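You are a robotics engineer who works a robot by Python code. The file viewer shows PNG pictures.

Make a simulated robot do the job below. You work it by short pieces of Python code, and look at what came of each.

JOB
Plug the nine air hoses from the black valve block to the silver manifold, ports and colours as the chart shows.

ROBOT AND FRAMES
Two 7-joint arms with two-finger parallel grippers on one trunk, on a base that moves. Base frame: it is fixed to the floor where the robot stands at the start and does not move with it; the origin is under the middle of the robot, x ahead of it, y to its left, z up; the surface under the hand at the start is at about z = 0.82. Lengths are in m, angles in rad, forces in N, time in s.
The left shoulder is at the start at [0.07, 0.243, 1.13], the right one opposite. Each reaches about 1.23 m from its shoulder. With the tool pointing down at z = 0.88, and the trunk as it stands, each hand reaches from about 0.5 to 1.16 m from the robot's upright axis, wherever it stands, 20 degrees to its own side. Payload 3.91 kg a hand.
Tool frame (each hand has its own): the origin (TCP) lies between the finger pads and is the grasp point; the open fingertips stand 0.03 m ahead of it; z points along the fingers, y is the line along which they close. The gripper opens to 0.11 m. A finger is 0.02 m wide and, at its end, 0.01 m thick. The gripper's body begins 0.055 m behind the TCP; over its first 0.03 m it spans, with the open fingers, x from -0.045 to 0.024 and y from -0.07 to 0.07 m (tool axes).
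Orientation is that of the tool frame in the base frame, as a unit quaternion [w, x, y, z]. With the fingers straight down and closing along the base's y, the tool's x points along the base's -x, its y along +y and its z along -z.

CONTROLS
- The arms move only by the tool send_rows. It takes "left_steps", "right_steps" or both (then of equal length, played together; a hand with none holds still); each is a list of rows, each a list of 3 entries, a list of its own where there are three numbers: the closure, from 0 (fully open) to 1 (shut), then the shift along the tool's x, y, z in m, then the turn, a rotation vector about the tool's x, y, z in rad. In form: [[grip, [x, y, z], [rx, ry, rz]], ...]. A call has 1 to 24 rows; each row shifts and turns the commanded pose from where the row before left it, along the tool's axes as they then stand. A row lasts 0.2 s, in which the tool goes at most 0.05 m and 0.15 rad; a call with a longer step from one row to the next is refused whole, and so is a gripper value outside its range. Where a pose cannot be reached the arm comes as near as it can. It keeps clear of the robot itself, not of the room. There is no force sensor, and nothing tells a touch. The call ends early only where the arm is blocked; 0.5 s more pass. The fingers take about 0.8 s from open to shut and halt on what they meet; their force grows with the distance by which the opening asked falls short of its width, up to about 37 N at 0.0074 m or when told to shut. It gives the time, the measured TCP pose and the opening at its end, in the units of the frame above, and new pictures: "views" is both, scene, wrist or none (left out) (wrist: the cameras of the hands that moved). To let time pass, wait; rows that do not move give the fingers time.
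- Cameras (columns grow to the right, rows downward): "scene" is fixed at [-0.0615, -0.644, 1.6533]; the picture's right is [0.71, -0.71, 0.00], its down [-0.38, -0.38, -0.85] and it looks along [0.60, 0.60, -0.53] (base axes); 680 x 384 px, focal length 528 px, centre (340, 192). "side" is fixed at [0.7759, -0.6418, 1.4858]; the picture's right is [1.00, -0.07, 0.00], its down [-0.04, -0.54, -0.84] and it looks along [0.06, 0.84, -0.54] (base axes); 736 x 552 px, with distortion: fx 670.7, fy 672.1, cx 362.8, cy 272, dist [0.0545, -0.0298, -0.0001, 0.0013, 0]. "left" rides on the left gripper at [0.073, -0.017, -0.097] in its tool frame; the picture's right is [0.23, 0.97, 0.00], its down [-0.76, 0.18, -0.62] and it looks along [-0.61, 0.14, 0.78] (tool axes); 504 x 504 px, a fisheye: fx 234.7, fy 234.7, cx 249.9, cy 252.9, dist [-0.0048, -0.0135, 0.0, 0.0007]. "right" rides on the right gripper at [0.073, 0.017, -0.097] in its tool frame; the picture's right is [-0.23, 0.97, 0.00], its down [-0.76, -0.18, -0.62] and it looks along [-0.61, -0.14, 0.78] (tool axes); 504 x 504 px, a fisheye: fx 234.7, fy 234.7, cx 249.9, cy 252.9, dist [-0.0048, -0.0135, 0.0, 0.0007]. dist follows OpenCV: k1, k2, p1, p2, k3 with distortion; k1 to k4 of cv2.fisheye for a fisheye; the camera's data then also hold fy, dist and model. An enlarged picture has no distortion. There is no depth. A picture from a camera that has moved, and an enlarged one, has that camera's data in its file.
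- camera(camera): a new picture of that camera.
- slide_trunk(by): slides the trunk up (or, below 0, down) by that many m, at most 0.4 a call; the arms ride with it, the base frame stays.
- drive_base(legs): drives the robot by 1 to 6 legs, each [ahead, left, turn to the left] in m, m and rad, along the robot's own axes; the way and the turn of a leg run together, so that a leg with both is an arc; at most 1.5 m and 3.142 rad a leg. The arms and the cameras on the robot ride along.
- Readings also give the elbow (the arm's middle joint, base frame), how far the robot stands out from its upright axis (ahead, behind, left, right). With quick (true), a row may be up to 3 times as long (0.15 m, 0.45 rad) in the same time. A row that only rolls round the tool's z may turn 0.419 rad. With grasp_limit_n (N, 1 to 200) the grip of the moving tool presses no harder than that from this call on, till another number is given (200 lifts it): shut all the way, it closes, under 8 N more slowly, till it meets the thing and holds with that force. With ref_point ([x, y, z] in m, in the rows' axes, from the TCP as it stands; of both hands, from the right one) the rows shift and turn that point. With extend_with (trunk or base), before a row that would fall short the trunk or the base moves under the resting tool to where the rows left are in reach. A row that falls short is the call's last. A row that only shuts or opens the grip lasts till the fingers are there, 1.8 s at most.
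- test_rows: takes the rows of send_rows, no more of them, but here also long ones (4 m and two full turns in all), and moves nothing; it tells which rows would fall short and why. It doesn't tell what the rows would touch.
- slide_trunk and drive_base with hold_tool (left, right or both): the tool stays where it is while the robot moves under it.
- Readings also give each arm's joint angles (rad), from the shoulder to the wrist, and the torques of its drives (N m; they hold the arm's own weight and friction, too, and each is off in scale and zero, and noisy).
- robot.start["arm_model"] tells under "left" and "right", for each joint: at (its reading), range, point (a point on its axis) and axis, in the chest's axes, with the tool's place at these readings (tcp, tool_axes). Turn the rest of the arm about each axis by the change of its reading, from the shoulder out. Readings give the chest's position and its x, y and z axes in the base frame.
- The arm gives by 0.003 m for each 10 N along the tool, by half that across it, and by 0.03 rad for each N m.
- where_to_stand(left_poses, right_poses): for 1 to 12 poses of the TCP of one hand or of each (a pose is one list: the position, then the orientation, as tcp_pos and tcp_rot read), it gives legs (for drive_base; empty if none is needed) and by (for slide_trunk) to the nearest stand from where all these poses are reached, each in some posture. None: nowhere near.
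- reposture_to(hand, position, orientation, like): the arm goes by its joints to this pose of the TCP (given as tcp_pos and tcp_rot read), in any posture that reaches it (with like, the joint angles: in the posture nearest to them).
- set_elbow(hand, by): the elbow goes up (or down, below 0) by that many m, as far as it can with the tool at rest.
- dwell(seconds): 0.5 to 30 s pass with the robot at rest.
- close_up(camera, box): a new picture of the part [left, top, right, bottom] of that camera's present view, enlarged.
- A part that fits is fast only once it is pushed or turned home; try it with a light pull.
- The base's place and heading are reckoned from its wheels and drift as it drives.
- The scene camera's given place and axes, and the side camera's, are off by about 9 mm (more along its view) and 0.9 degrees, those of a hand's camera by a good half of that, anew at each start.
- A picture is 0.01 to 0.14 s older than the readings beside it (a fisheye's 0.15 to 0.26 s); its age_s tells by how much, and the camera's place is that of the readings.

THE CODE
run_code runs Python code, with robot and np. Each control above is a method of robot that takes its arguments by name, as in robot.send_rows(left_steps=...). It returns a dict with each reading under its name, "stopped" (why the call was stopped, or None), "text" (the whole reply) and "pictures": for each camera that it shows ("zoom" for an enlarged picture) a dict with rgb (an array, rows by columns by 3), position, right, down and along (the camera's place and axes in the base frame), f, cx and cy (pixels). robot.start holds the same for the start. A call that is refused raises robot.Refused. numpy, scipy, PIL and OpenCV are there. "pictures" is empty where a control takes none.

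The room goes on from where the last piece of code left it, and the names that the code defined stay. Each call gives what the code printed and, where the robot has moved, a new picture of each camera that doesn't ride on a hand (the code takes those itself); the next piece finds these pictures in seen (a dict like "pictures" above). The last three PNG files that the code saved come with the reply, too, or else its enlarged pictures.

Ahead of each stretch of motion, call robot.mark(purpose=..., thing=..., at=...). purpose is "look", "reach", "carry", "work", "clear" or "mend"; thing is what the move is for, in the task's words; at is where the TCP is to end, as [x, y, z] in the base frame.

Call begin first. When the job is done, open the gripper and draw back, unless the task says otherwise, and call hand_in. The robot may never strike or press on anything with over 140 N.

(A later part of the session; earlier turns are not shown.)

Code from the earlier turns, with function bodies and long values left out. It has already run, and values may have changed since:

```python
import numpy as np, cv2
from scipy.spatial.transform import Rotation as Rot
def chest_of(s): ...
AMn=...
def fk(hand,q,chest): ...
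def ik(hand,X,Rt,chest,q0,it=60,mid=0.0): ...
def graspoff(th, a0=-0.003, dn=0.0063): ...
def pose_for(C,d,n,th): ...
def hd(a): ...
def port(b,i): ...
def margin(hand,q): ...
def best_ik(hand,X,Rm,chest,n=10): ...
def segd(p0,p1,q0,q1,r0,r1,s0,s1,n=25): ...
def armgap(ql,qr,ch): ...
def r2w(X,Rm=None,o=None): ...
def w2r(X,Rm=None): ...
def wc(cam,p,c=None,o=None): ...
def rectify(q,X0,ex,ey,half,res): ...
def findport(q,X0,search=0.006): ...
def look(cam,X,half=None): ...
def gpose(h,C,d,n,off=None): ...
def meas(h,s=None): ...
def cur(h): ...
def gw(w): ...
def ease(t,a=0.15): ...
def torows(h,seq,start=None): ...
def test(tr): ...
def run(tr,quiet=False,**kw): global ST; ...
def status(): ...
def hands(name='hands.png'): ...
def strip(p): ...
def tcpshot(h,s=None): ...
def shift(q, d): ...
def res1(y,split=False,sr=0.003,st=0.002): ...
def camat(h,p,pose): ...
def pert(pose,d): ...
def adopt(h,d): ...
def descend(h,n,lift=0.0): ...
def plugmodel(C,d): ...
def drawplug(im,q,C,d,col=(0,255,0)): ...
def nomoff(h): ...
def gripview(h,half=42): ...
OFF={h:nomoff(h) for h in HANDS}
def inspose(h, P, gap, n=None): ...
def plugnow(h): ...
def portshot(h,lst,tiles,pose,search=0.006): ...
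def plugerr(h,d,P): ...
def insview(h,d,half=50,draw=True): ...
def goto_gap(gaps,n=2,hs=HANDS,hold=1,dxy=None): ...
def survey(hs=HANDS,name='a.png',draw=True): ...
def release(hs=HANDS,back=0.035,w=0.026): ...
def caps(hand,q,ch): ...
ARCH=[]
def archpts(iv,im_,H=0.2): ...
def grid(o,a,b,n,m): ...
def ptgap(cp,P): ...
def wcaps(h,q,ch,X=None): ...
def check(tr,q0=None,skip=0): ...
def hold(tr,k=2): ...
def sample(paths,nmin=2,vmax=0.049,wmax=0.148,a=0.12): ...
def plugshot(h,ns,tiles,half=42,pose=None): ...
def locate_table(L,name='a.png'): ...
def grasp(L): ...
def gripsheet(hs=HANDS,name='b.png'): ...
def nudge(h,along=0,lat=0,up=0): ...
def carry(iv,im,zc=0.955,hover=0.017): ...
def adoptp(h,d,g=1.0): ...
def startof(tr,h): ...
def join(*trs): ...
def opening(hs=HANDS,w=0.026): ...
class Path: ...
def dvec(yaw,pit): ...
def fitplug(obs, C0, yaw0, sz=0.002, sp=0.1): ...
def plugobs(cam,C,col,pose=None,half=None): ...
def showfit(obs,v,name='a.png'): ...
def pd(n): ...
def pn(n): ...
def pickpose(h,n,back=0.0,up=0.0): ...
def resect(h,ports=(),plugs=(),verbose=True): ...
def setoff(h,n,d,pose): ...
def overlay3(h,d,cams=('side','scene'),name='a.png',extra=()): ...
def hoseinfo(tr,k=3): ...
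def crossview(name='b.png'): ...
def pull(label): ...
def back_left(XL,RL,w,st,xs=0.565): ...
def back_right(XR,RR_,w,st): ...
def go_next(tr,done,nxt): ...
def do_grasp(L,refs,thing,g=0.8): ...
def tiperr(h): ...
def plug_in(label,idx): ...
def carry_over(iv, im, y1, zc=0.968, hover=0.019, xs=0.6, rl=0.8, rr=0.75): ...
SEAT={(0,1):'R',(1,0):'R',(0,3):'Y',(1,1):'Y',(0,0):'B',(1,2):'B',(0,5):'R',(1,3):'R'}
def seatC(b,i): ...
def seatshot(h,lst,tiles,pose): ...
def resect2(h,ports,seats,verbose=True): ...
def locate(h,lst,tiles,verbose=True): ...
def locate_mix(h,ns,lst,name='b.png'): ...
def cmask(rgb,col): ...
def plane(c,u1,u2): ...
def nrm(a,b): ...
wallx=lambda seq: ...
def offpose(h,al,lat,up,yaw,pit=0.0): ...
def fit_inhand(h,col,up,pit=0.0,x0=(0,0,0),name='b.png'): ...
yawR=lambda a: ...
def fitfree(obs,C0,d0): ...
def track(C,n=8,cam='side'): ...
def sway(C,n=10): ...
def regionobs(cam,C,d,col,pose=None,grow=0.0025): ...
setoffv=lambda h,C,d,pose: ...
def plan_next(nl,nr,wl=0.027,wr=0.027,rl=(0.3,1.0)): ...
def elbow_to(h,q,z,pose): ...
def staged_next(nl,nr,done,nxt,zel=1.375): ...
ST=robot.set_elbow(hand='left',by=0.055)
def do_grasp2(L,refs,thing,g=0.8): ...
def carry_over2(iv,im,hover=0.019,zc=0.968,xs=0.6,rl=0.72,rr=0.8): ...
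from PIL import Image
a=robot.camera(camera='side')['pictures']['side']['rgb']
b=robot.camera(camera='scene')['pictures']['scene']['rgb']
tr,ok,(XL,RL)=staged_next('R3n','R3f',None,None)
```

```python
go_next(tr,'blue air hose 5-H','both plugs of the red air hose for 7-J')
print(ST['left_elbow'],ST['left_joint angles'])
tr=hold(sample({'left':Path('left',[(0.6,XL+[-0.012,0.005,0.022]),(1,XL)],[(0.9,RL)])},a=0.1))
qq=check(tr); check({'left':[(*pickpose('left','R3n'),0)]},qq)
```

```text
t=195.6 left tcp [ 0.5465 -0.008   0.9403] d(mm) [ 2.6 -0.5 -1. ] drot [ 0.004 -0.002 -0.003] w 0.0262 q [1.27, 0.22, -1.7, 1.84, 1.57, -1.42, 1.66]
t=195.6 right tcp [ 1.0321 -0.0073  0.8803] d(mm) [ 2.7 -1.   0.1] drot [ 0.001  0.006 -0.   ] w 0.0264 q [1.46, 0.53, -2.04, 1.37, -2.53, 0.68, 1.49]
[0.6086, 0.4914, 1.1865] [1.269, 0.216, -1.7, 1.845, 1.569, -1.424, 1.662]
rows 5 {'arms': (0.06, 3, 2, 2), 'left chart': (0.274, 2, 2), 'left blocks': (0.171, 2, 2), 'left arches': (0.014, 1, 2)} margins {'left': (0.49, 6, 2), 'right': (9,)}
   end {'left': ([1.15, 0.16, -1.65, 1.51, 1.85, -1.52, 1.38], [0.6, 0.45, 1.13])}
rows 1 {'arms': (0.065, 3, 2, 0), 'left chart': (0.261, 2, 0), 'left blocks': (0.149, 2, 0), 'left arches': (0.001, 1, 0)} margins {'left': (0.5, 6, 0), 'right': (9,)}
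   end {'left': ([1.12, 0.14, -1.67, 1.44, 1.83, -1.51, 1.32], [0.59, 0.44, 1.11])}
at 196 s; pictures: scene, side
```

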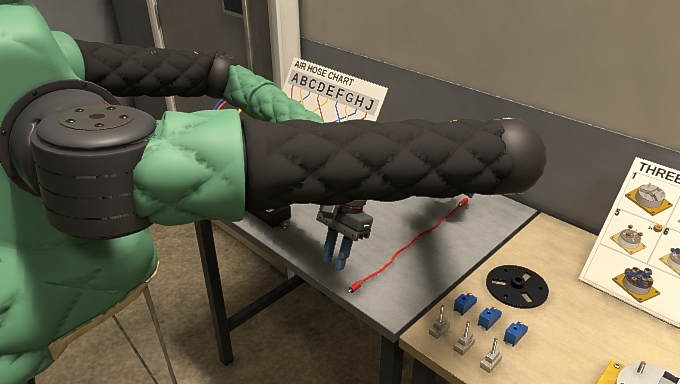

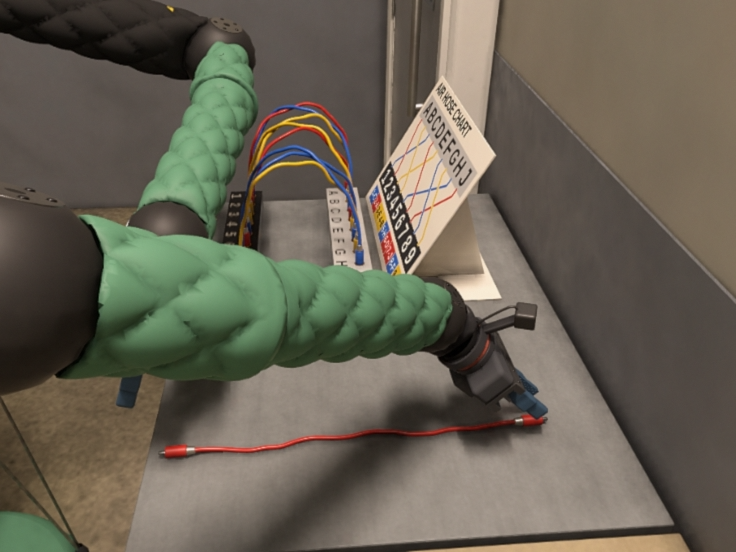

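```python
ch=chest_of(ST)
def raise_el(h,q,zt):
    q=np.array(q,float); X,Rm=fk(h,q,ch)[:2]
    for it in range(400):
        z=fk(h,q,ch)[2][3][2]
        if z>=zt: break
        J=np.zeros((6,7)); g=np.zeros(7)
        for j in range(7):
            q2=q.copy(); q2[j]+=1e-5; f=fk(h,q2,ch); f0=fk(h,q,ch)
            J[:3,j]=(f[0]-f0[0])/1e-5; J[3:,j]=Rot.from_matrix(f[1]@f0[1].T).as_rotvec()/1e-5; g[j]=(f[2][3][2]-f0[2][3][2])/1e-5
        nv=np.linalg.svd(J)[2][-1]; nv*=np.sign(nv@g)
        q,_=ik(h,X,Rm,ch,q+0.01*nv)
    return q
for zt in (1.25,1.3,1.36,1.42):
    q0={'left':raise_el('left',ST['left_joint angles'],zt),'right':np.array(ST['right_joint angles'])}
    print(zt,q0['left'].round(2),fk('left',q0['left'],ch)[2][3].round(3))
    qq=check(tr,q0); check({'left':[(*pickpose('left','R3n'),0)],'right':[(*pickpose('right','R3f'),0)]},qq)
```

```text
1.25 [ 1.4   0.19 -1.84  1.85  1.67 -1.28  1.66] [0.633 0.472 1.251]
rows 5 {'arms': (0.06, 3, 2, 2), 'left chart': (0.278, 2, 2), 'left blocks': (0.2, 2, 2), 'left arches': (0.036, 1, 2)} margins {'left': (0.54, 2, 2), 'right': (9,)}
   end {'left': ([1.25, 0.14, -1.78, 1.51, 1.97, -1.41, 1.34], [0.62, 0.45, 1.18])}
rows 1 {'arms': (0.05, 3, 2, 0), 'left chart': (0.264, 2, 0), 'left blocks': (0.176, 2, 0), 'left arches': (0.02, 1, 0), 'right chart': (0.216, 4, 0), 'right blocks': (0.244, 4, 0), 'right arches': (0.31, 4, 0)} margins {'left': (0.53, 2, 0), 'right': (0.3, 5, 0)}
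   end {'left': ([1.22, 0.12, -1.8, 1.44, 1.95, -1.41, 1.29], [0.61, 0.44, 1.16]), 'right': ([1.41, 0.49, -2.04, 1.3, -2.57, 0.65, 1.51], [0.59, -0.31, 1.25])}
1.3 [ 1.51  0.16 -1.95  1.85  1.75 -1.17  1.64] [0.642 0.455 1.302]
rows 5 {'arms': (0.06, 3, 2, 2), 'left chart': (0.282, 2, 2), 'left blocks': (0.221, 2, 2), 'left arches': (0.059, 1, 2)} margins {'left': (0.52, 2, 2), 'right': (9,)}
   end {'left': ([1.33, 0.12, -1.88, 1.51, 2.06, -1.33, 1.31], [0.63, 0.44, 1.21])}
rows 1 {'arms': (0.05, 3, 2, 0), 'left chart': (0.268, 2, 0), 'left blocks': (0.196, 2, 0), 'left arches': (0.04, 1, 0), 'right chart': (0.216, 4, 0), 'right blocks': (0.244, 4, 0), 'right arches': (0.31, 4, 0)} margins {'left': (0.5, 2, 0), 'right': (0.3, 5, 0)}
   end {'left': ([1.29, 0.1, -1.9, 1.44, 2.04, -1.33, 1.25], [0.62, 0.43, 1.19]), 'right': ([1.41, 0.49, -2.04, 1.3, -2.57, 0.65, 1.51], [0.59, -0.31, 1.25])}
1.36 [ 1.62  0.1  -2.07  1.85  1.86 -1.03  1.6 ] [0.646 0.428 1.361]
rows 5 {'arms': (0.06, 3, 2, 2), 'left chart': (0.29, 2, 2), 'left blocks': (0.243, 2, 2), 'left arches': (0.087, 1, 2)} margins {'left': (0.49, 2, 2), 'right': (9,)}
   end {'left': ([1.41, 0.09, -1.99, 1.51, 2.17, -1.25, 1.25], [0.64, 0.42, 1.25])}
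rows 1 {'arms': (0.05, 3, 2, 0), 'left chart': (0.274, 2, 0), 'left blocks': (0.217, 2, 0), 'left arches': (0.066, 1, 0), 'right chart': (0.216, 4, 0), 'right blocks': (0.244, 4, 0), 'right arches': (0.31, 4, 0)} margins {'left': (0.47, 2, 0), 'right': (0.3, 5, 0)}
   end {'left': ([1.37, 0.07, -2.01, 1.44, 2.15, -1.26, 1.21], [0.63, 0.41, 1.23]), 'right': ([1.41, 0.49, -2.04, 1.3, -2.57, 0.65, 1.51], [0.59, -0.31, 1.25])}
1.42 [ 1.74  0.03 -2.19  1.85  2.   -0.89  1.54] [0.642 0.39  1.421]
rows 5 {'arms': (0.06, 3, 2, 2), 'left chart': (0.299, 2, 2), 'left blocks': (0.246, 4, 2), 'left arches': (0.119, 2, 2)} margins {'left': (0.41, 3, 0), 'right': (9,)}
   end {'left': ([1.49, 0.05, -2.1, 1.51, 2.29, -1.17, 1.19], [0.64, 0.4, 1.29])}
rows 1 {'arms': (0.05, 3, 2, 0), 'left chart': (0.283, 2, 0), 'left blocks': (0.236, 4, 0), 'left arches': (0.096, 1, 0), 'right chart': (0.216, 4, 0), 'right blocks': (0.244, 4, 0), 'right arches': (0.31, 4, 0)} margins {'left': (0.43, 2, 0), 'right': (0.3, 5, 0)}
   end {'left': ([1.45, 0.03, -2.12, 1.44, 2.27, -1.18, 1.15], [0.64, 0.39, 1.27]), 'right': ([1.41, 0.49, -2.04, 1.3, -2.57, 0.65, 1.51], [0.59, -0.31, 1.25])}
at 196 s; pictures: none, as the robot has not moved
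```

```python
robot.mark(purpose='reach',thing='both plugs of the red air hose for 7-J',at=[float(v) for v in XL])
ST=robot.set_elbow(hand='left',by=0.19); print(ST['stopped'],ST['left_elbow'],ST['left_tcp_pos'] if 'left_tcp_pos' in ST else '')
tr=hold(sample({'left':Path('left',[(0.6,XL+[-0.012,0.005,0.022]),(1,XL)],[(0.9,RL)])},a=0.1))
qq=check(tr)
if 'every row' in test(tr)['text']:
    run(tr); print(ST['left_elbow'])
    locate_table({'left':['R3n'],'right':['R3f']})
    check({'left':[(*pickpose('left','R3n'),0)],'right':[(*pickpose('right','R3f'),0)]})
```

```text
None [0.6398, 0.4197, 1.3841] [0.5437, -0.0109, 0.9383]
rows 5 {'arms': (0.059, 3, 2, 2), 'left chart': (0.293, 2, 2), 'left blocks': (0.246, 4, 2), 'left arches': (0.097, 1, 2)} margins {'left': (0.48, 2, 2), 'right': (9,)}
   end {'left': ([1.44, 0.08, -2.03, 1.51, 2.21, -1.23, 1.23], [0.64, 0.41, 1.26])}
every row is in reach
t=198.6 left tcp [ 0.5892 -0.0271  0.8851] d(mm) [ 0.3  0.4 -1.2] drot [-0.001 -0.004  0.003] w 0.0262 q [1.45, 0.08, -2.03, 1.53, 2.19, -1.22, 1.25]
t=198.6 right tcp [ 1.0289 -0.0077  0.8813] d(mm) [-0.5 -1.4  1.1] drot [ 0.001  0.003 -0.   ] w 0.0264 q [1.46, 0.53, -2.05, 1.37, -2.53, 0.68, 1.5]
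[0.6339, 0.4173, 1.2718]
left true-cmd: rot [-0.0007 -0.0036  0.0028] mm [ 0.4  0.6 -1.1] rms 0.13
right true-cmd: rot [ 0.001   0.0029 -0.0003] mm [-1.1 -1.5  0.5] rms 0.15
rows 1 {'arms': (0.05, 3, 2, 0), 'left chart': (0.276, 2, 0), 'left blocks': (0.223, 2, 0), 'left arches': (0.075, 1, 0), 'right chart': (0.215, 4, 0), 'right blocks': (0.244, 4, 0), 'right arches': (0.31, 4, 0)} margins {'left': (0.46, 2, 0), 'right': (0.3, 5, 0)}
   end {'left': ([1.4, 0.06, -2.04, 1.44, 2.19, -1.23, 1.19], [0.64, 0.41, 1.24]), 'right': ([1.41, 0.49, -2.05, 1.3, -2.57, 0.65, 1.51], [0.59, -0.31, 1.25])}
at 199 s; pictures: scene, side, a.png
```

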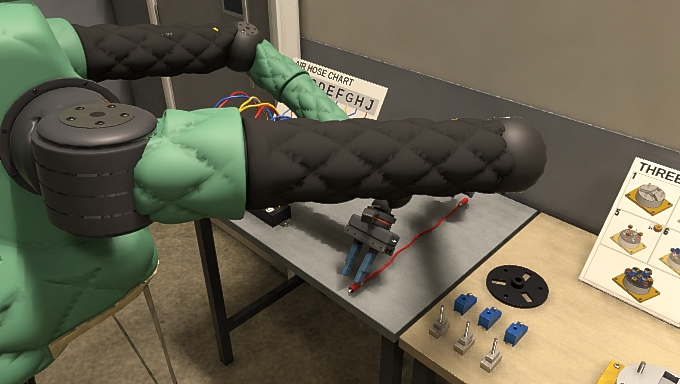

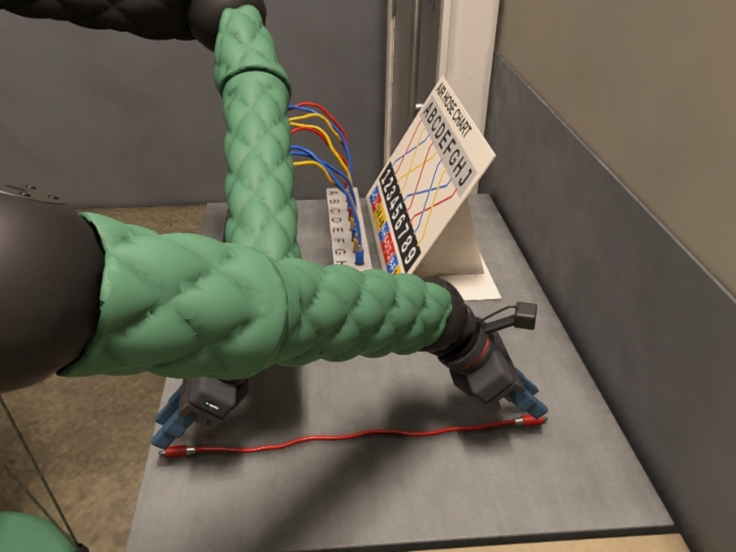

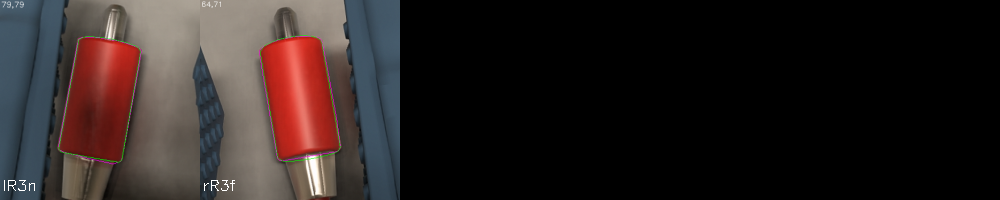

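```python
print(do_grasp2({'left':'R3n','right':'R3f'},{'left':['R3n'],'right':['R3f']},'both plugs of the red air hose for 7-J')); print(OFF)
```

```text
rows 6 {'arms': (0.05, 3, 2, 3), 'left chart': (0.276, 2, 3), 'left blocks': (0.224, 2, 3), 'left arches': (0.075, 1, 3), 'right chart': (0.215, 4, 1), 'right blocks': (0.244, 4, 3), 'right arches': (0.31, 4, 3)} margins {'left': (0.46, 2, 2), 'right': (0.3, 5, 2)}
   end {'left': ([1.4, 0.06, -2.04, 1.44, 2.19, -1.23, 1.19], [0.64, 0.41, 1.24]), 'right': ([1.41, 0.49, -2.05, 1.3, -2.57, 0.65, 1.51], [0.59, -0.31, 1.25])}
every row is in reach
t=200.8 left tcp [ 0.6035 -0.0274  0.8522] d(mm) [ 2.6 -0.6  0.6] drot [ 0.001 -0.004  0.002] w 0.0262 q [1.41, 0.06, -2.05, 1.46, 2.18, -1.22, 1.21]
t=200.8 right tcp [ 1.0321 -0.0063  0.8496] d(mm) [ 2.7 -0.  -0.9] drot [0.003 0.008 0.   ] w 0.0264 q [1.42, 0.5, -2.04, 1.33, -2.57, 0.66, 1.51]
left true-cmd: rot [ 0.0009 -0.0035  0.0022] mm [ 1.4 -0.1  0.3] rms 0.13
right true-cmd: rot [0.0026 0.0071 0.0004] mm [ 0.7  0.4 -0. ] rms 0.21
left plug in hand: along 1.5 up -0.5 mm, tilt 0.004
right plug in hand: along -0.5 up -0.1 mm, tilt 0.007
t=201.9 left tcp [ 0.6039 -0.0276  0.8526] d(mm) [ 3.  -0.8  1. ] drot [ 0.003 -0.002  0.002] w 0.0137 q [1.41, 0.06, -2.05, 1.46, 2.19, -1.22, 1.21]
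t=201.9 right tcp [ 1.0322 -0.0065  0.8501] d(mm) [ 2.8 -0.2 -0.4] drot [ 0.004  0.008 -0.001] w 0.0131 q [1.42, 0.51, -2.04, 1.33, -2.56, 0.66, 1.51]
True
{'left': (array([-0.0013,  0.    ,  0.0297]), array([0.7683, 0.    , 0.6401])), 'right': (array([-0.0032,  0.    ,  0.0281]), array([0.712 , 0.    , 0.7022]))}
at 202 s; pictures: scene, side, a.png, b.png
```

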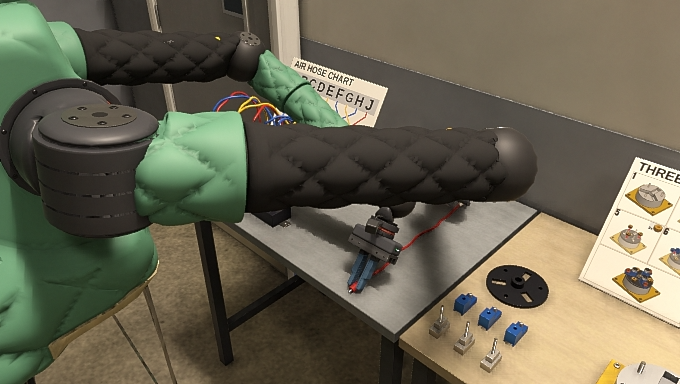

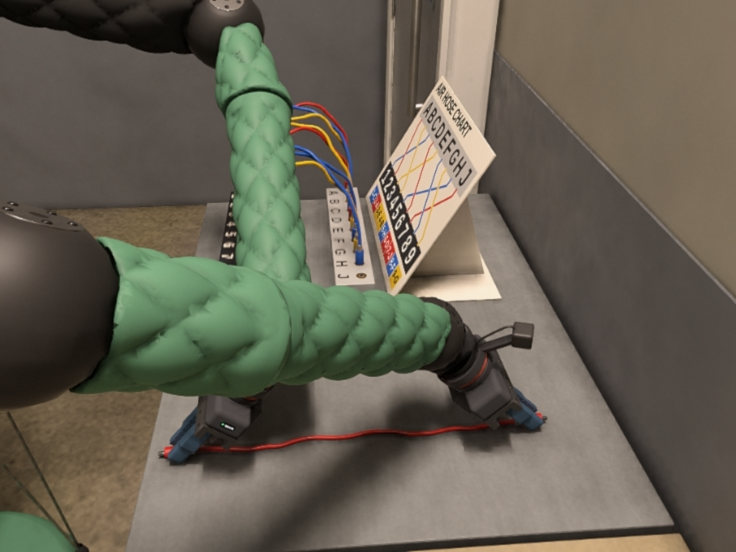

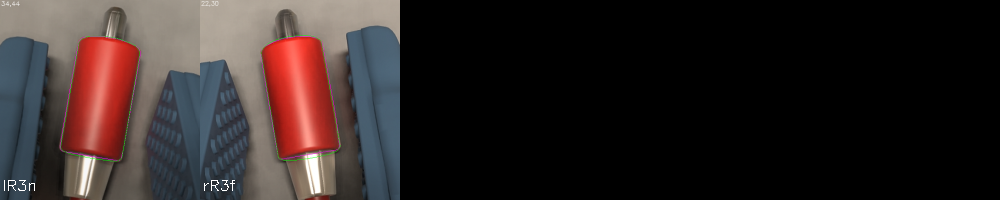

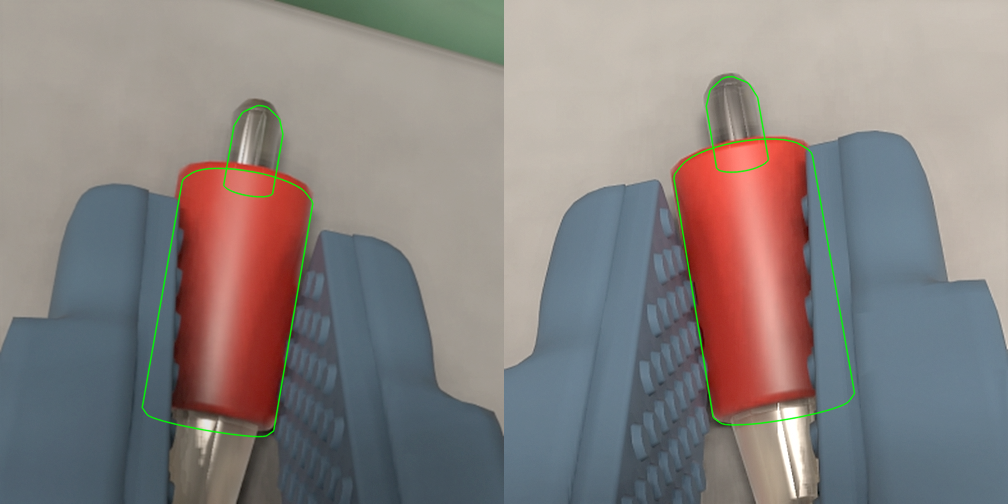

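```python
nudge('left',0.8,0,0); nudge('right',0.3,0,0); gripsheet()
tr=carry_over2(6,8); check(tr); test(tr); hoseinfo(tr,2)
```

```text
rows 21 {'arms': (0.049, 3, 2, 0), 'left chart': (0.253, 6, 18), 'left blocks': (0.075, 6, 18), 'left arches': (0.061, 4, 18), 'right chart': (0.055, 4, 18), 'right blocks': (0.081, 6, 18), 'right arches': (0.081, 7, 18)} margins {'left': (0.0, 3, 12), 'right': (0.3, 5, 0)}
   end {'left': ([1.69, 0.74, -2.56, 2.32, 0.01, -1.28, 2.24], [0.52, 0.75, 1.37]), 'right': ([1.2, 0.41, -1.6, 1.44, -1.35, 0.71, 2.35], [0.58, -0.26, 1.16])}
every row is in reach
0 [ 0.582 -0.028  0.837] [ 1.043 -0.005  0.838] 0.461 [-1.   -0.05 -0.01] [1.   0.04 0.01]
2 [ 0.582 -0.024  0.87 ] [ 1.021 -0.003  0.87 ] 0.439 [-0.97 -0.05 -0.23] [ 0.98 -0.1  -0.15]
4 [0.585 0.01  0.904] [0.986 0.028 0.904] 0.401 [-0.89 -0.04 -0.45] [ 0.92 -0.22 -0.33]
6 [0.59  0.078 0.939] [0.942 0.092 0.939] 0.352 [-0.77 -0.03 -0.64] [ 0.8  -0.29 -0.52]
8 [0.597 0.156 0.963] [0.903 0.161 0.963] 0.306 [-0.6  -0.02 -0.8 ] [ 0.65 -0.32 -0.69]
10 [0.601 0.222 0.968] [0.878 0.209 0.968] 0.277 [-0.4  -0.01 -0.91] [ 0.48 -0.29 -0.83]
12 [0.604 0.294 0.967] [0.86  0.248 0.967] 0.26 [-0.18 -0.01 -0.98] [ 0.29 -0.21 -0.93]
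14 [0.607 0.357 0.965] [0.847 0.28  0.965] 0.252 [ 0.  0. -1.] [ 0.1  -0.09 -0.99]
16 [0.627 0.389 0.945] [0.843 0.307 0.945] 0.231 [ 0.  0. -1.] [ 0. -0. -1.]
18 [0.642 0.391 0.892] [0.843 0.313 0.892] 0.215 [ 0.  0. -1.] [ 0. -0. -1.]
20 [0.642 0.391 0.892] [0.843 0.313 0.892] 0.215 [ 0.  0. -1.] [ 0. -0. -1.]
at 202 s; pictures: scene, side, b.png
```

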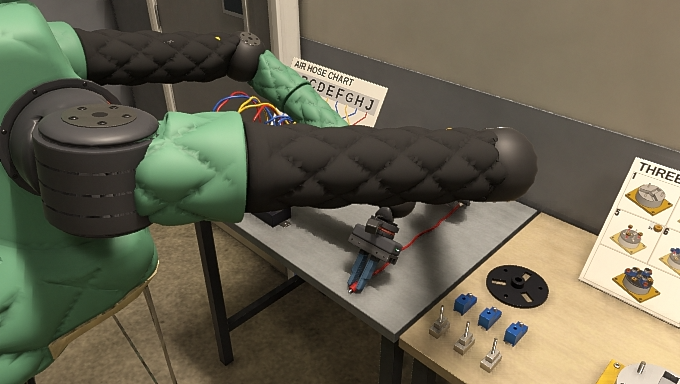

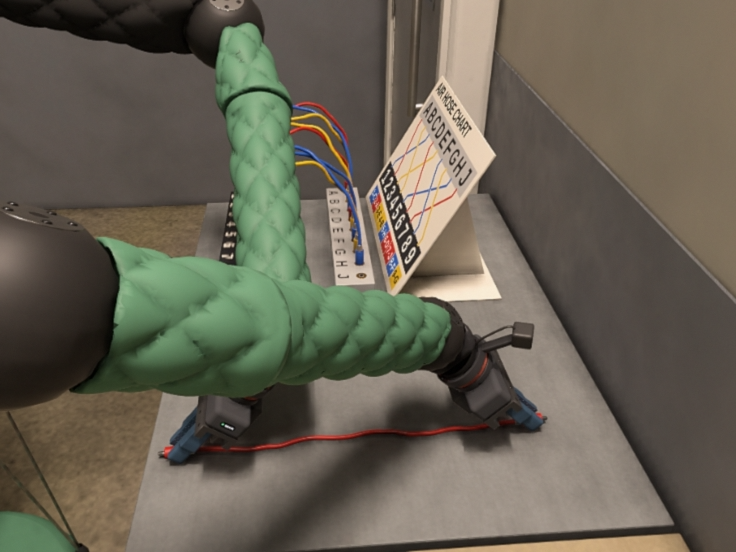

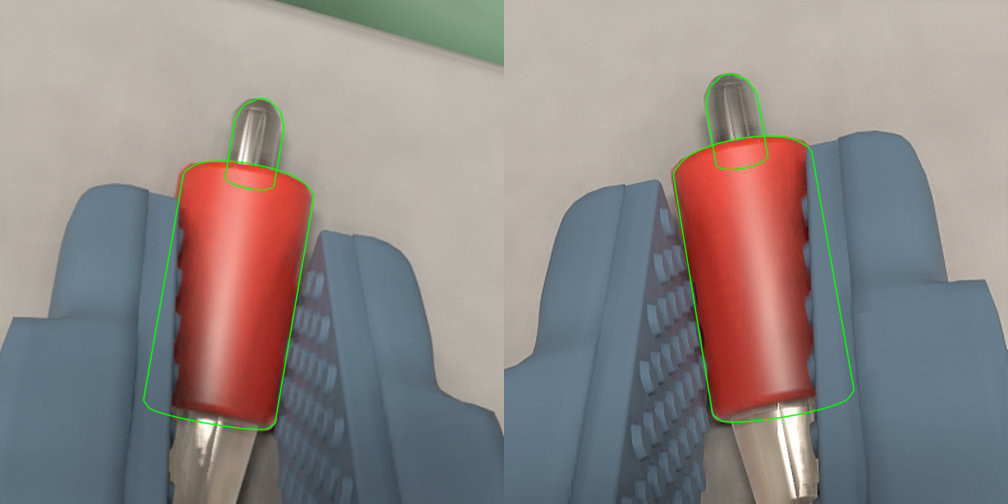

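```python
TG={'left':port(0,6),'right':port(1,8)}
LST={'left':[(0,i) for i in (2,3,4,6,8)],'right':[(1,8),(0,5),(0,3),(0,7)]}
robot.mark(purpose='carry',thing='red air hose to valve port 7 and manifold port J',at=[float(v) for v in tr['left'][-1][0]])
if run(tr): survey()
```

```text
t=207.3 left tcp [0.6172 0.3893 0.9121] d(mm) [-1.5 -1.3  1.4] drot [ 0.004 -0.002  0.002] w 0.0137 q [1.39, 0.94, -2.17, 2.34, -0.01, -1.32, 1.91]
t=207.3 right tcp [0.8461 0.2933 0.9074] d(mm) [ 2.9  2.3 -2.3] drot [0.001 0.004 0.005] w 0.0131 q [1.21, 0.42, -1.61, 1.46, -1.33, 0.7, 2.34]
left true-cmd: rot [ 0.0007 -0.002   0.0029] mm [-2.4 -0.1  1.5] res [-0.7, 0.5, 0.0, -0.2, -0.4, -0.6, -0.6, -0.7, -0.2, -0.3, -0.3, -0.2, -0.3, -0.3, 0.2, -0.1, -0.1, -0.4, -0.5, -0.6, 0.5, 0.1, -0.1, -0.2, -0.4, 0.0]
left tip-port mm [-2.3  0.  11.6] shoulder gap 20.6 axis [ 0.002  0.001 -1.   ]
right true-cmd: rot [0.0006 0.0038 0.0042] mm [ 1.   2.8 -1.6] res [0.1, 0.1, -0.0, -0.1, -0.3, -0.4, -0.3, -0.3, -0.4, -0.2, -0.3, 0.5, 0.5, 0.5, 0.4, 0.3, 0.0, -0.2, -0.2, -0.3]
right tip-port mm [0.8 2.9 8.4] shoulder gap 17.4 axis [-0.004  0.001 -1.   ]
at 207 s; pictures: scene, side, a.png
```

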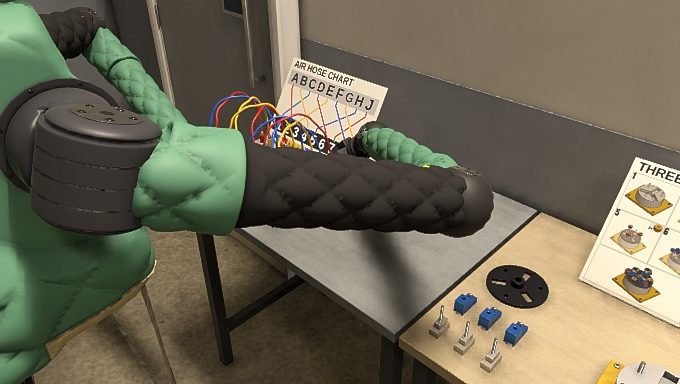

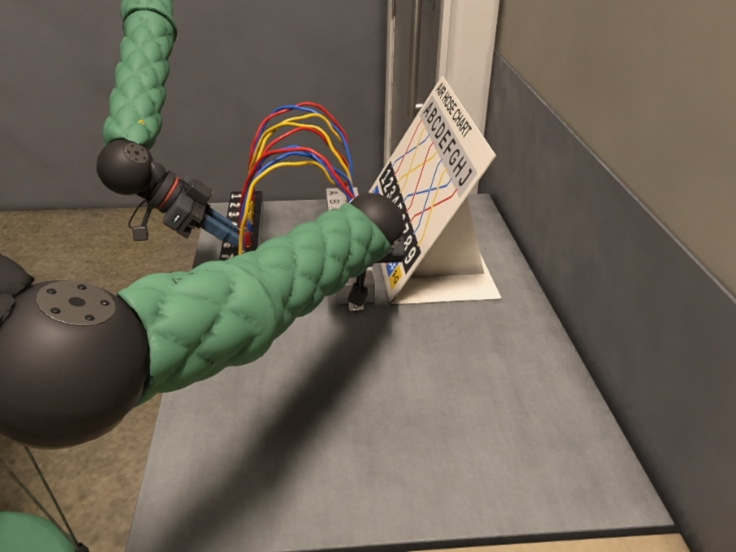

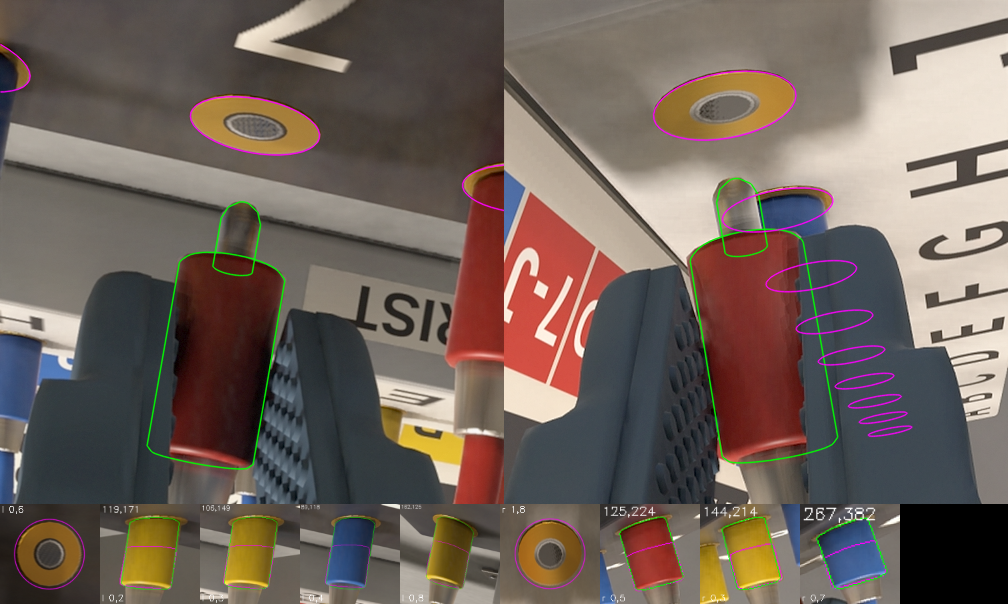

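```python
print(plug_in('red plugs in ports 7 and J',{'left':6,'right':8}))
```

```text
t=208.4 left tcp [0.6194 0.3892 0.9034] d(mm) [ 0.7 -1.4  1.2] drot [ 0.004 -0.002  0.002] w 0.0137 q [1.37, 0.93, -2.17, 2.32, -0.02, -1.31, 1.91]
t=208.4 right tcp [0.8446 0.2891 0.9017] d(mm) [ 1.4 -1.9  0.5] drot [0.002 0.003 0.004] w 0.0131 q [1.21, 0.42, -1.61, 1.45, -1.33, 0.69, 2.33]
left true-cmd: rot [ 0.0017 -0.0018  0.002 ] mm [-0.9 -0.8 -0.2] res [0.1, -0.1, -0.4, -0.7, -0.8, -0.8, -0.5, -0.6, -0.5, 0.2, 0.1, 0.1, 0.3, 0.1, -0.0, 0.0, -0.1, -0.2, 0.2, 0.3, 0.3, 0.2, 0.2, 0.3]
left tip-port mm [-0.8 -0.7  1.4] shoulder gap 10.4 axis [ 0.002  0.002 -1.   ]
right true-cmd: rot [0.0023 0.0029 0.0036] mm [ 1.1 -1.   1.2] res [-0.1, -0.1, -0.2, -0.0, 0.0, -0.1, -0.1, 0.1, 0.1, 0.5, 0.6, 0.5, 0.1, 0.1, -0.0, -0.2, -0.2, -0.3]
right tip-port mm [ 0.9 -1.   2.8] shoulder gap 11.8 axis [-0.003  0.002 -1.   ]
t=209.9 left tcp [0.6198 0.3898 0.8912] d(mm) [ 1.1 -0.8  6. ] drot [ 0.002 -0.02   0.001] w 0.0137 q [1.34, 0.92, -2.17, 2.29, -0.06, -1.3, 1.93]
t=209.9 right tcp [0.8441 0.2898 0.8889] d(mm) [ 0.9 -1.2  4.7] drot [0.01  0.002 0.004] w 0.0131 q [1.18, 0.41, -1.61, 1.42, -1.32, 0.69, 2.29]
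left true-cmd: rot [ 0.0004 -0.0195  0.0015] mm [-1.   0.2  5.3] res [0.3, 0.1, -0.3, -0.4, -0.6, -0.6, -0.3, -0.4, -0.5, -0.4, -0.5, -0.7, 0.1, -0.0, -0.1, 0.6, 0.4, 0.4, -0.0, 0.4, 0.5, 0.1, 0.0, 0.2]
left tip-port mm [-0.2  0.2 -9.7] shoulder gap -0.7 axis [ 0.019  0.    -1.   ]
right true-cmd: rot [0.0098 0.0017 0.0034] mm [-0.1 -0.4  5.4] res [0.2, 0.1, 0.0, -0.2, -0.2, -0.2, -0.1, 0.1, 0.4, 0.6, 0.7, 0.4, -0.2, -0.3, -0.4, -0.2, -0.0, -0.0]
right tip-port mm [-0.3 -0.  -9.9] shoulder gap -0.9 axis [-0.002  0.01  -1.   ]
t=210.8 left tcp [0.6215 0.3894 0.8914] d(mm) [ 2.8 -1.2 -2. ] drot [-0.003  0.004 -0.003] w 0.0137 q [1.35, 0.93, -2.17, 2.3, -0.03, -1.29, 1.92]
t=210.8 right tcp [0.8442 0.2902 0.8892] d(mm) [ 1.  -0.8 -3.2] drot [-0.001  0.003  0.003] w 0.0131 q [1.19, 0.41, -1.62, 1.44, -1.33, 0.69, 2.32]
left true-cmd: rot [-0.0038  0.0043 -0.0025] mm [ 0.   0.5 -2.3] res [0.3, 0.2, -0.2, -0.6, -0.6, -0.8, -0.5, -0.5, -0.5, -0.3, -0.4, -0.4, 0.1, 0.0, 0.1, 0.5, 0.4, 0.2, 0.0, 0.3, 0.5, -0.0, 0.2, 0.1]
left tip-port mm [-0.1  0.3 -9.7] shoulder gap -0.7 axis [-0.004 -0.004 -1.   ]
right true-cmd: rot [-0.0007  0.0035  0.0028] mm [-0.1 -0.2 -2. ] res [0.2, 0.0, -0.2, -0.1, -0.1, -0.2, -0.0, 0.2, 0.4, 0.5, 0.6, 0.4, -0.2, -0.1, -0.1, -0.2, 0.0, -0.0]
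right tip-port mm [-0.3 -0.2 -9.4] shoulder gap -0.4 axis [-0.003 -0.001 -1.   ]
True
at 211 s; pictures: scene, side, a1.png, a2.png, a.png
```

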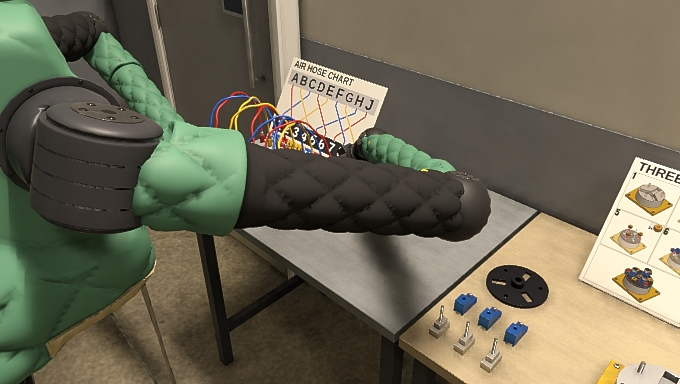

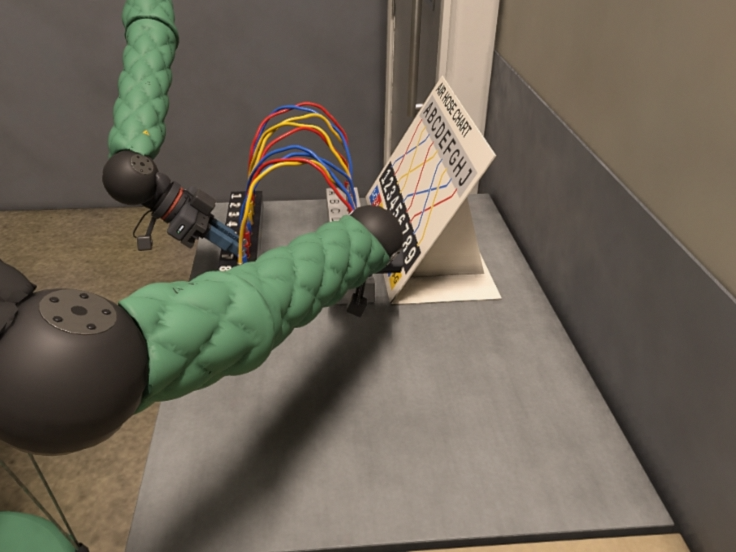

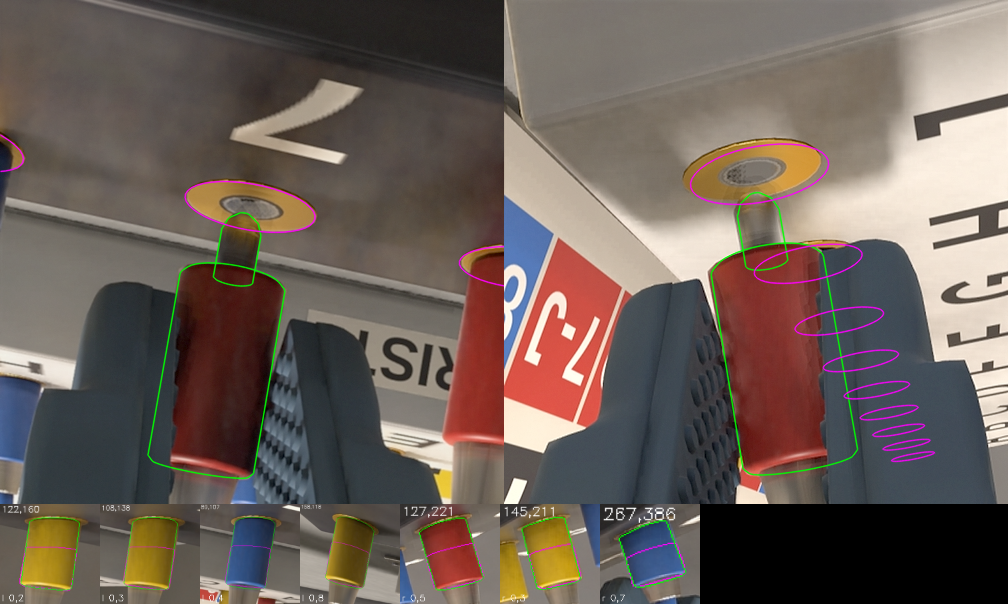

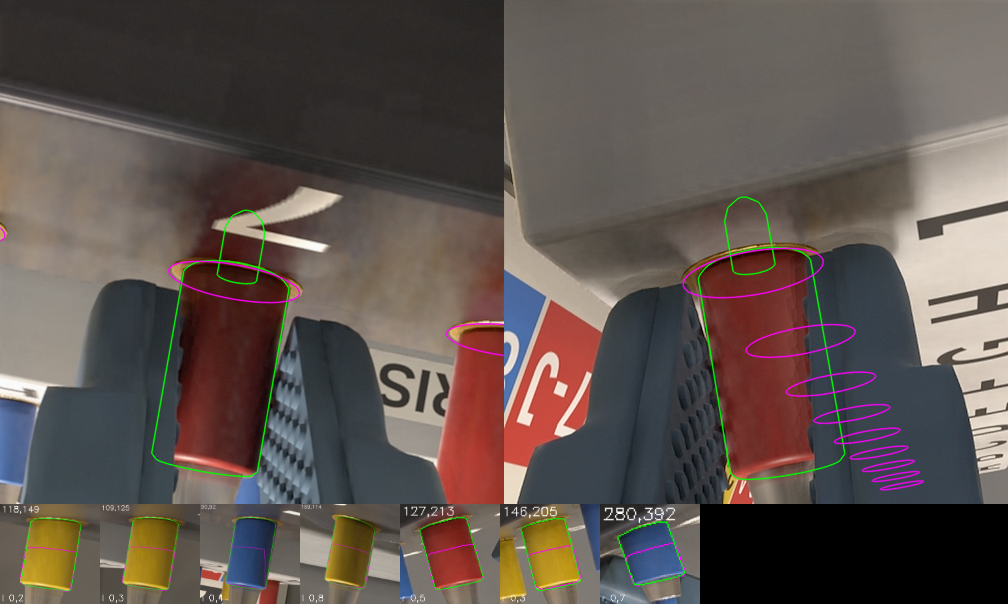

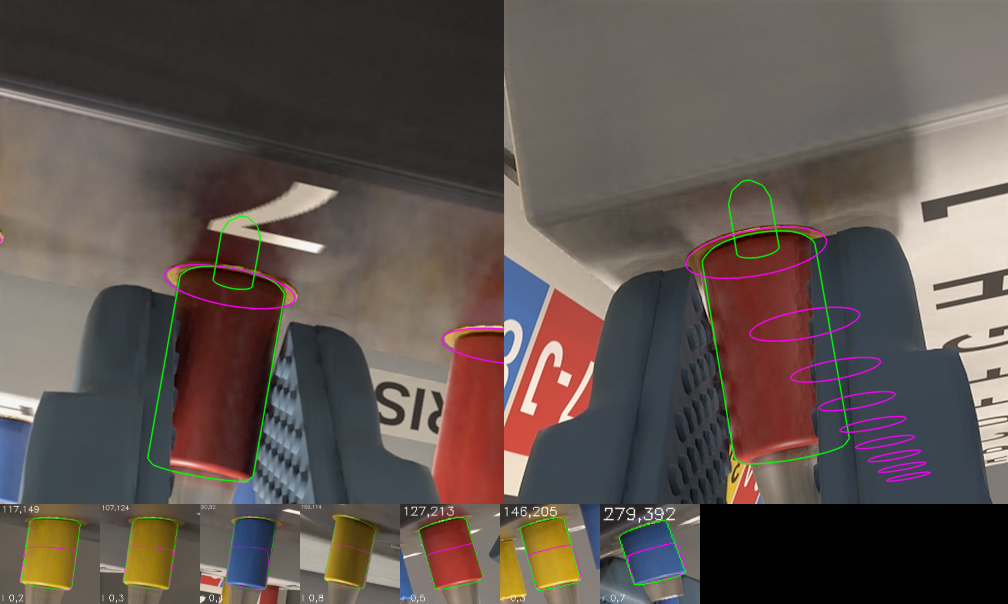

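```python
ARCH.append(archpts(6,8)); SEAT.update({(0,6):'R',(1,8):'R'})
def final_tr(XLe,rvL,XRe,rvR):
    op=opening()
    X0,R0,_=op['left'][-1]; X1=X0-0.04*R0[:,2]; Re=Rot.from_rotvec(rvL).as_matrix()@R0
    pl=Path('left',[(0.25,X1),(1,np.array(XLe))],[(0.27,R0),(1,Re)],[(0.45,gw(0.026)),(1,0.0)],start=op['left'][-1])
    X0,R0,_=op['right'][-1]; X1=X0-0.04*R0[:,2]; Re=Rot.from_rotvec(rvR).as_matrix()@R0
    pr=Path('right',[(0.22,X1),(1,np.array(XRe))],[(0.27,R0),(1,Re)],[(0.45,gw(0.026)),(1,0.0)],start=op['right'][-1])
    return join(op,sample({'left':pl,'right':pr},a=0.12))
for XLe,rvL in (([0.53,0.56,0.95],[0,0,-0.45]),([0.54,0.6,0.96],[0,0,-0.55]),([0.53,0.56,0.95],[0,0,-0.7]),([0.53,0.5,0.95],[0,0,-0.8])):
    tr=final_tr(XLe,rvL,[0.82,0.13,0.99],[0,0,0]); print(XLe,rvL); check(tr)
print(AMn['left']['rg'])
```

```text
[0.53, 0.56, 0.95] [0, 0, -0.45]
rows 8 {'arms': (0.185, 6, 4, 0), 'left chart': (0.248, 6, 0), 'left blocks': (0.056, 6, 0), 'left arches': (0.049, 7, 0), 'right chart': (0.048, 4, 0), 'right blocks': (0.063, 6, 0), 'right arches': (0.037, 7, 0)} margins {'left': (0.07, 4, 4), 'right': (0.69, 7, 2)}
   end {'left': ([1.65, 1.59, -2.4, 2.38, -0.0, -0.46, 1.26], [0.12, 0.95, 1.32]), 'right': ([1.26, 0.71, -1.56, 1.67, -1.24, 0.79, 2.27], [0.52, -0.4, 1.22])}
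[0.54, 0.6, 0.96] [0, 0, -0.55]
rows 9 {'arms': (0.185, 6, 4, 0), 'left chart': (0.248, 6, 0), 'left blocks': (0.056, 6, 0), 'left arches': (0.049, 7, 0), 'right chart': (0.048, 4, 0), 'right blocks': (0.063, 6, 0), 'right arches': (0.037, 7, 0)} margins {'left': (0.08, 4, 4), 'right': (0.69, 7, 2)}
   end {'left': ([1.64, 1.67, -2.31, 2.31, 0.46, -0.29, 0.74], [0.08, 0.95, 1.32]), 'right': ([1.26, 0.71, -1.56, 1.67, -1.24, 0.79, 2.27], [0.52, -0.4, 1.22])}
[0.53, 0.56, 0.95] [0, 0, -0.7]
rows 9 {'arms': (0.185, 6, 4, 0), 'left chart': (0.248, 6, 0), 'left blocks': (0.056, 6, 0), 'left arches': (0.049, 7, 0), 'right chart': (0.048, 4, 0), 'right blocks': (0.063, 6, 0), 'right arches': (0.037, 7, 0)} margins {'left': (0.07, 3, 7), 'right': (0.69, 7, 2)}
   end {'left': ([1.76, 1.62, -2.46, 2.32, 0.55, -0.24, 0.56], [0.11, 0.95, 1.32]), 'right': ([1.26, 0.71, -1.56, 1.67, -1.24, 0.79, 2.27], [0.52, -0.4, 1.22])}
[0.53, 0.5, 0.95] [0, 0, -0.8]
rows 10 {'arms': (0.185, 6, 4, 0), 'left chart': (0.248, 6, 0), 'left blocks': (0.056, 6, 0), 'left arches': (0.049, 7, 0), 'right chart': (0.048, 4, 0), 'right blocks': (0.063, 6, 0), 'right arches': (0.037, 7, 0)} margins {'left': (0.0, 3, 9), 'right': (0.7, 7, 0)}
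   end {'left': ([1.82, 1.47, -2.56, 2.36, 0.24, -0.26, 0.9], [0.18, 0.95, 1.34]), 'right': ([1.26, 0.71, -1.56, 1.67, -1.24, 0.79, 2.27], [0.52, -0.4, 1.22])}
[[-1.1519  2.9671]
 [-0.4014  2.5656]
 [-2.5656  2.5656]
 [ 0.0349  2.5133]
 [-2.8623  2.8623]
 [-2.0071  2.0071]
 [-3.002   3.002 ]]
at 211 s; pictures: none, as the robot has not moved
```

```python
for XLe,rvL in (([0.53,0.39,0.96],[0,0,0]),([0.52,0.45,0.94],[0,0,-0.15]),([0.52,0.47,0.95],[0,0,-0.3]),([0.52,0.43,0.95],[0,0.15,-0.2]),([0.52,0.39,0.94],[0,0.2,0])):
    tr=final_tr(XLe,rvL,[0.82,0.15,0.99],[0,0,0]); print(XLe,rvL); check(tr); test(tr)
```

```text
[0.53, 0.39, 0.96] [0, 0, 0]
ik short left 6 0.005
rows 7 {'arms': (0.185, 6, 4, 0), 'left chart': (0.248, 6, 0), 'left blocks': (0.056, 6, 0), 'left arches': (0.049, 7, 0), 'right chart': (0.048, 4, 0), 'right blocks': (0.063, 6, 0), 'right arches': (0.037, 7, 0)} margins {'left': (0.0, 4, 6), 'right': (0.69, 7, 3)}
   end {'left': ([1.35, 1.0, -2.17, 2.51, -0.05, -1.44, 1.89], [0.41, 0.85, 1.26]), 'right': ([1.26, 0.68, -1.57, 1.66, -1.26, 0.78, 2.29], [0.53, -0.38, 1.22])}
left hand would fall short: row 7 (row 7: joint 4 at its end (1 is at the shoulder); short by 0.004 m and 0.0 rad; the last pose is in reach with the trunk moved by 0.05 m; with extend_with the robot looks for a place from which the rows are in reach)
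[0.52, 0.45, 0.94] [0, 0, -0.15]
rows 7 {'arms': (0.185, 6, 4, 0), 'left chart': (0.248, 6, 0), 'left blocks': (0.056, 6, 0), 'left arches': (0.049, 7, 0), 'right chart': (0.048, 4, 0), 'right blocks': (0.063, 6, 0), 'right arches': (0.037, 7, 0)} margins {'left': (0.01, 4, 6), 'right': (0.69, 7, 3)}
   end {'left': ([1.42, 1.21, -2.3, 2.5, -0.19, -1.13, 1.78], [0.31, 0.91, 1.29]), 'right': ([1.26, 0.68, -1.57, 1.66, -1.26, 0.78, 2.29], [0.53, -0.38, 1.22])}
every row is in reach
[0.52, 0.47, 0.95] [0, 0, -0.3]
rows 7 {'arms': (0.185, 6, 4, 0), 'left chart': (0.248, 6, 0), 'left blocks': (0.056, 6, 0), 'left arches': (0.049, 7, 0), 'right chart': (0.048, 4, 0), 'right blocks': (0.063, 6, 0), 'right arches': (0.037, 7, 0)} margins {'left': (0.02, 4, 5), 'right': (0.69, 7, 3)}
   end {'left': ([1.5, 1.33, -2.35, 2.49, -0.19, -0.89, 1.63], [0.26, 0.93, 1.31]), 'right': ([1.26, 0.68, -1.57, 1.66, -1.26, 0.78, 2.29], [0.53, -0.38, 1.22])}
every row is in reach
[0.52, 0.43, 0.95] [0, 0.15, -0.2]
rows 7 {'arms': (0.185, 6, 4, 0), 'left chart': (0.248, 6, 0), 'left blocks': (0.056, 6, 0), 'left arches': (0.049, 7, 0), 'right chart': (0.048, 4, 0), 'right blocks': (0.063, 6, 0), 'right arches': (0.037, 7, 0)} margins {'left': (0.0, 4, 6), 'right': (0.69, 7, 3)}
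   end {'left': ([1.49, 1.18, -2.28, 2.51, 0.07, -1.08, 1.66], [0.33, 0.9, 1.31]), 'right': ([1.26, 0.68, -1.57, 1.66, -1.26, 0.78, 2.29], [0.53, -0.38, 1.22])}
every row is in reach
[0.52, 0.39, 0.94] [0, 0.2, 0]
rows 7 {'arms': (0.185, 6, 4, 0), 'left chart': (0.248, 6, 0), 'left blocks': (0.056, 6, 0), 'left arches': (0.049, 7, 0), 'right chart': (0.048, 4, 0), 'right blocks': (0.063, 6, 0), 'right arches': (0.037, 7, 0)} margins {'left': (0.01, 4, 6), 'right': (0.69, 7, 3)}
   end {'left': ([1.4, 1.0, -2.18, 2.51, 0.19, -1.36, 1.85], [0.41, 0.85, 1.28]), 'right': ([1.26, 0.68, -1.57, 1.66, -1.26, 0.78, 2.29], [0.53, -0.38, 1.22])}
every row is in reach
at 211 s; pictures: scene, side
```

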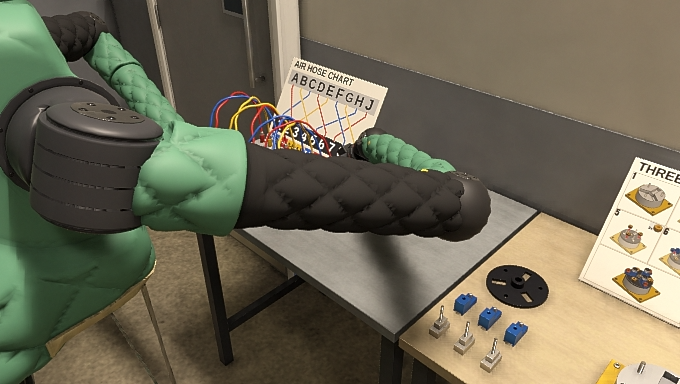

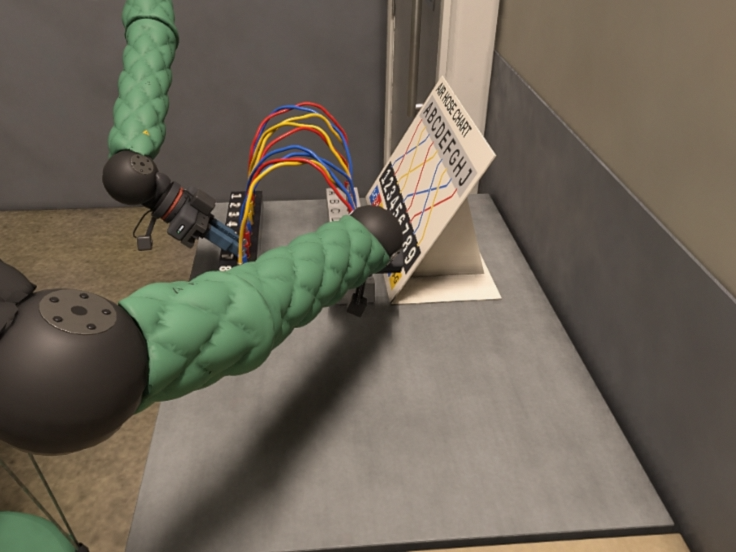

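```python
tr=final_tr([0.53,0.53,0.945],[0,0,-0.38],[0.81,0.14,0.99],[0,0,0]); check(tr)
for a,b in zip(tr['left'],tr['right']): print(a[0].round(3),round(a[2],2),b[0].round(3),round(b[2],2))
if 'every row' in test(tr)['text']:
    robot.mark(purpose='clear',thing='red air hose 7-J',at=[float(v) for v in tr['left'][-1][0]])
    run(tr)
    a=robot.camera(camera='left')['pictures']['left']['rgb']; b=robot.camera(camera='right')['pictures']['right']['rgb']
    Image.fromarray(np.hstack([a,b])).save('h.png')
```

```text
rows 8 {'arms': (0.185, 6, 4, 0), 'left chart': (0.248, 6, 0), 'left blocks': (0.056, 6, 0), 'left arches': (0.049, 7, 0), 'right chart': (0.048, 4, 0), 'right blocks': (0.063, 6, 0), 'right arches': (0.037, 7, 0)} margins {'left': (0.06, 4, 5), 'right': (0.69, 7, 3)}
   end {'left': ([1.59, 1.49, -2.38, 2.42, -0.14, -0.62, 1.47], [0.17, 0.95, 1.32]), 'right': ([1.26, 0.7, -1.57, 1.69, -1.26, 0.78, 2.3], [0.52, -0.39, 1.22])}
[0.619 0.391 0.891] 1.0 [0.843 0.291 0.89 ] 1.0
[0.619 0.391 0.891] 0.76 [0.843 0.291 0.89 ] 0.76
[0.6   0.391 0.908] 0.76 [0.843 0.273 0.91 ] 0.76
[0.576 0.395 0.924] 0.76 [0.842 0.24  0.935] 0.76
[0.556 0.425 0.935] 0.56 [0.835 0.207 0.958] 0.56
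[0.543 0.463 0.942] 0.32 [0.826 0.179 0.973] 0.32
[0.534 0.504 0.945] 0.12 [0.816 0.155 0.984] 0.12
[0.53  0.53  0.945] 0.0 [0.81 0.14 0.99] 0.0
every row is in reach
t=213.7 left tcp [0.5315 0.5277 0.9449] d(mm) [ 1.5 -2.3 -0.1] drot [ 0.005 -0.002  0.003] w 0.1098 q [1.42, 1.51, -2.2, 2.43, -0.12, -0.64, 1.44]
t=213.7 right tcp [0.8094 0.1408 0.9923] d(mm) [-0.6  0.8  2.3] drot [-0.002 -0.001  0.001] w 0.11 q [1.27, 0.71, -1.57, 1.71, -1.27, 0.78, 2.31]
at 214 s; pictures: scene, side, h.png
```

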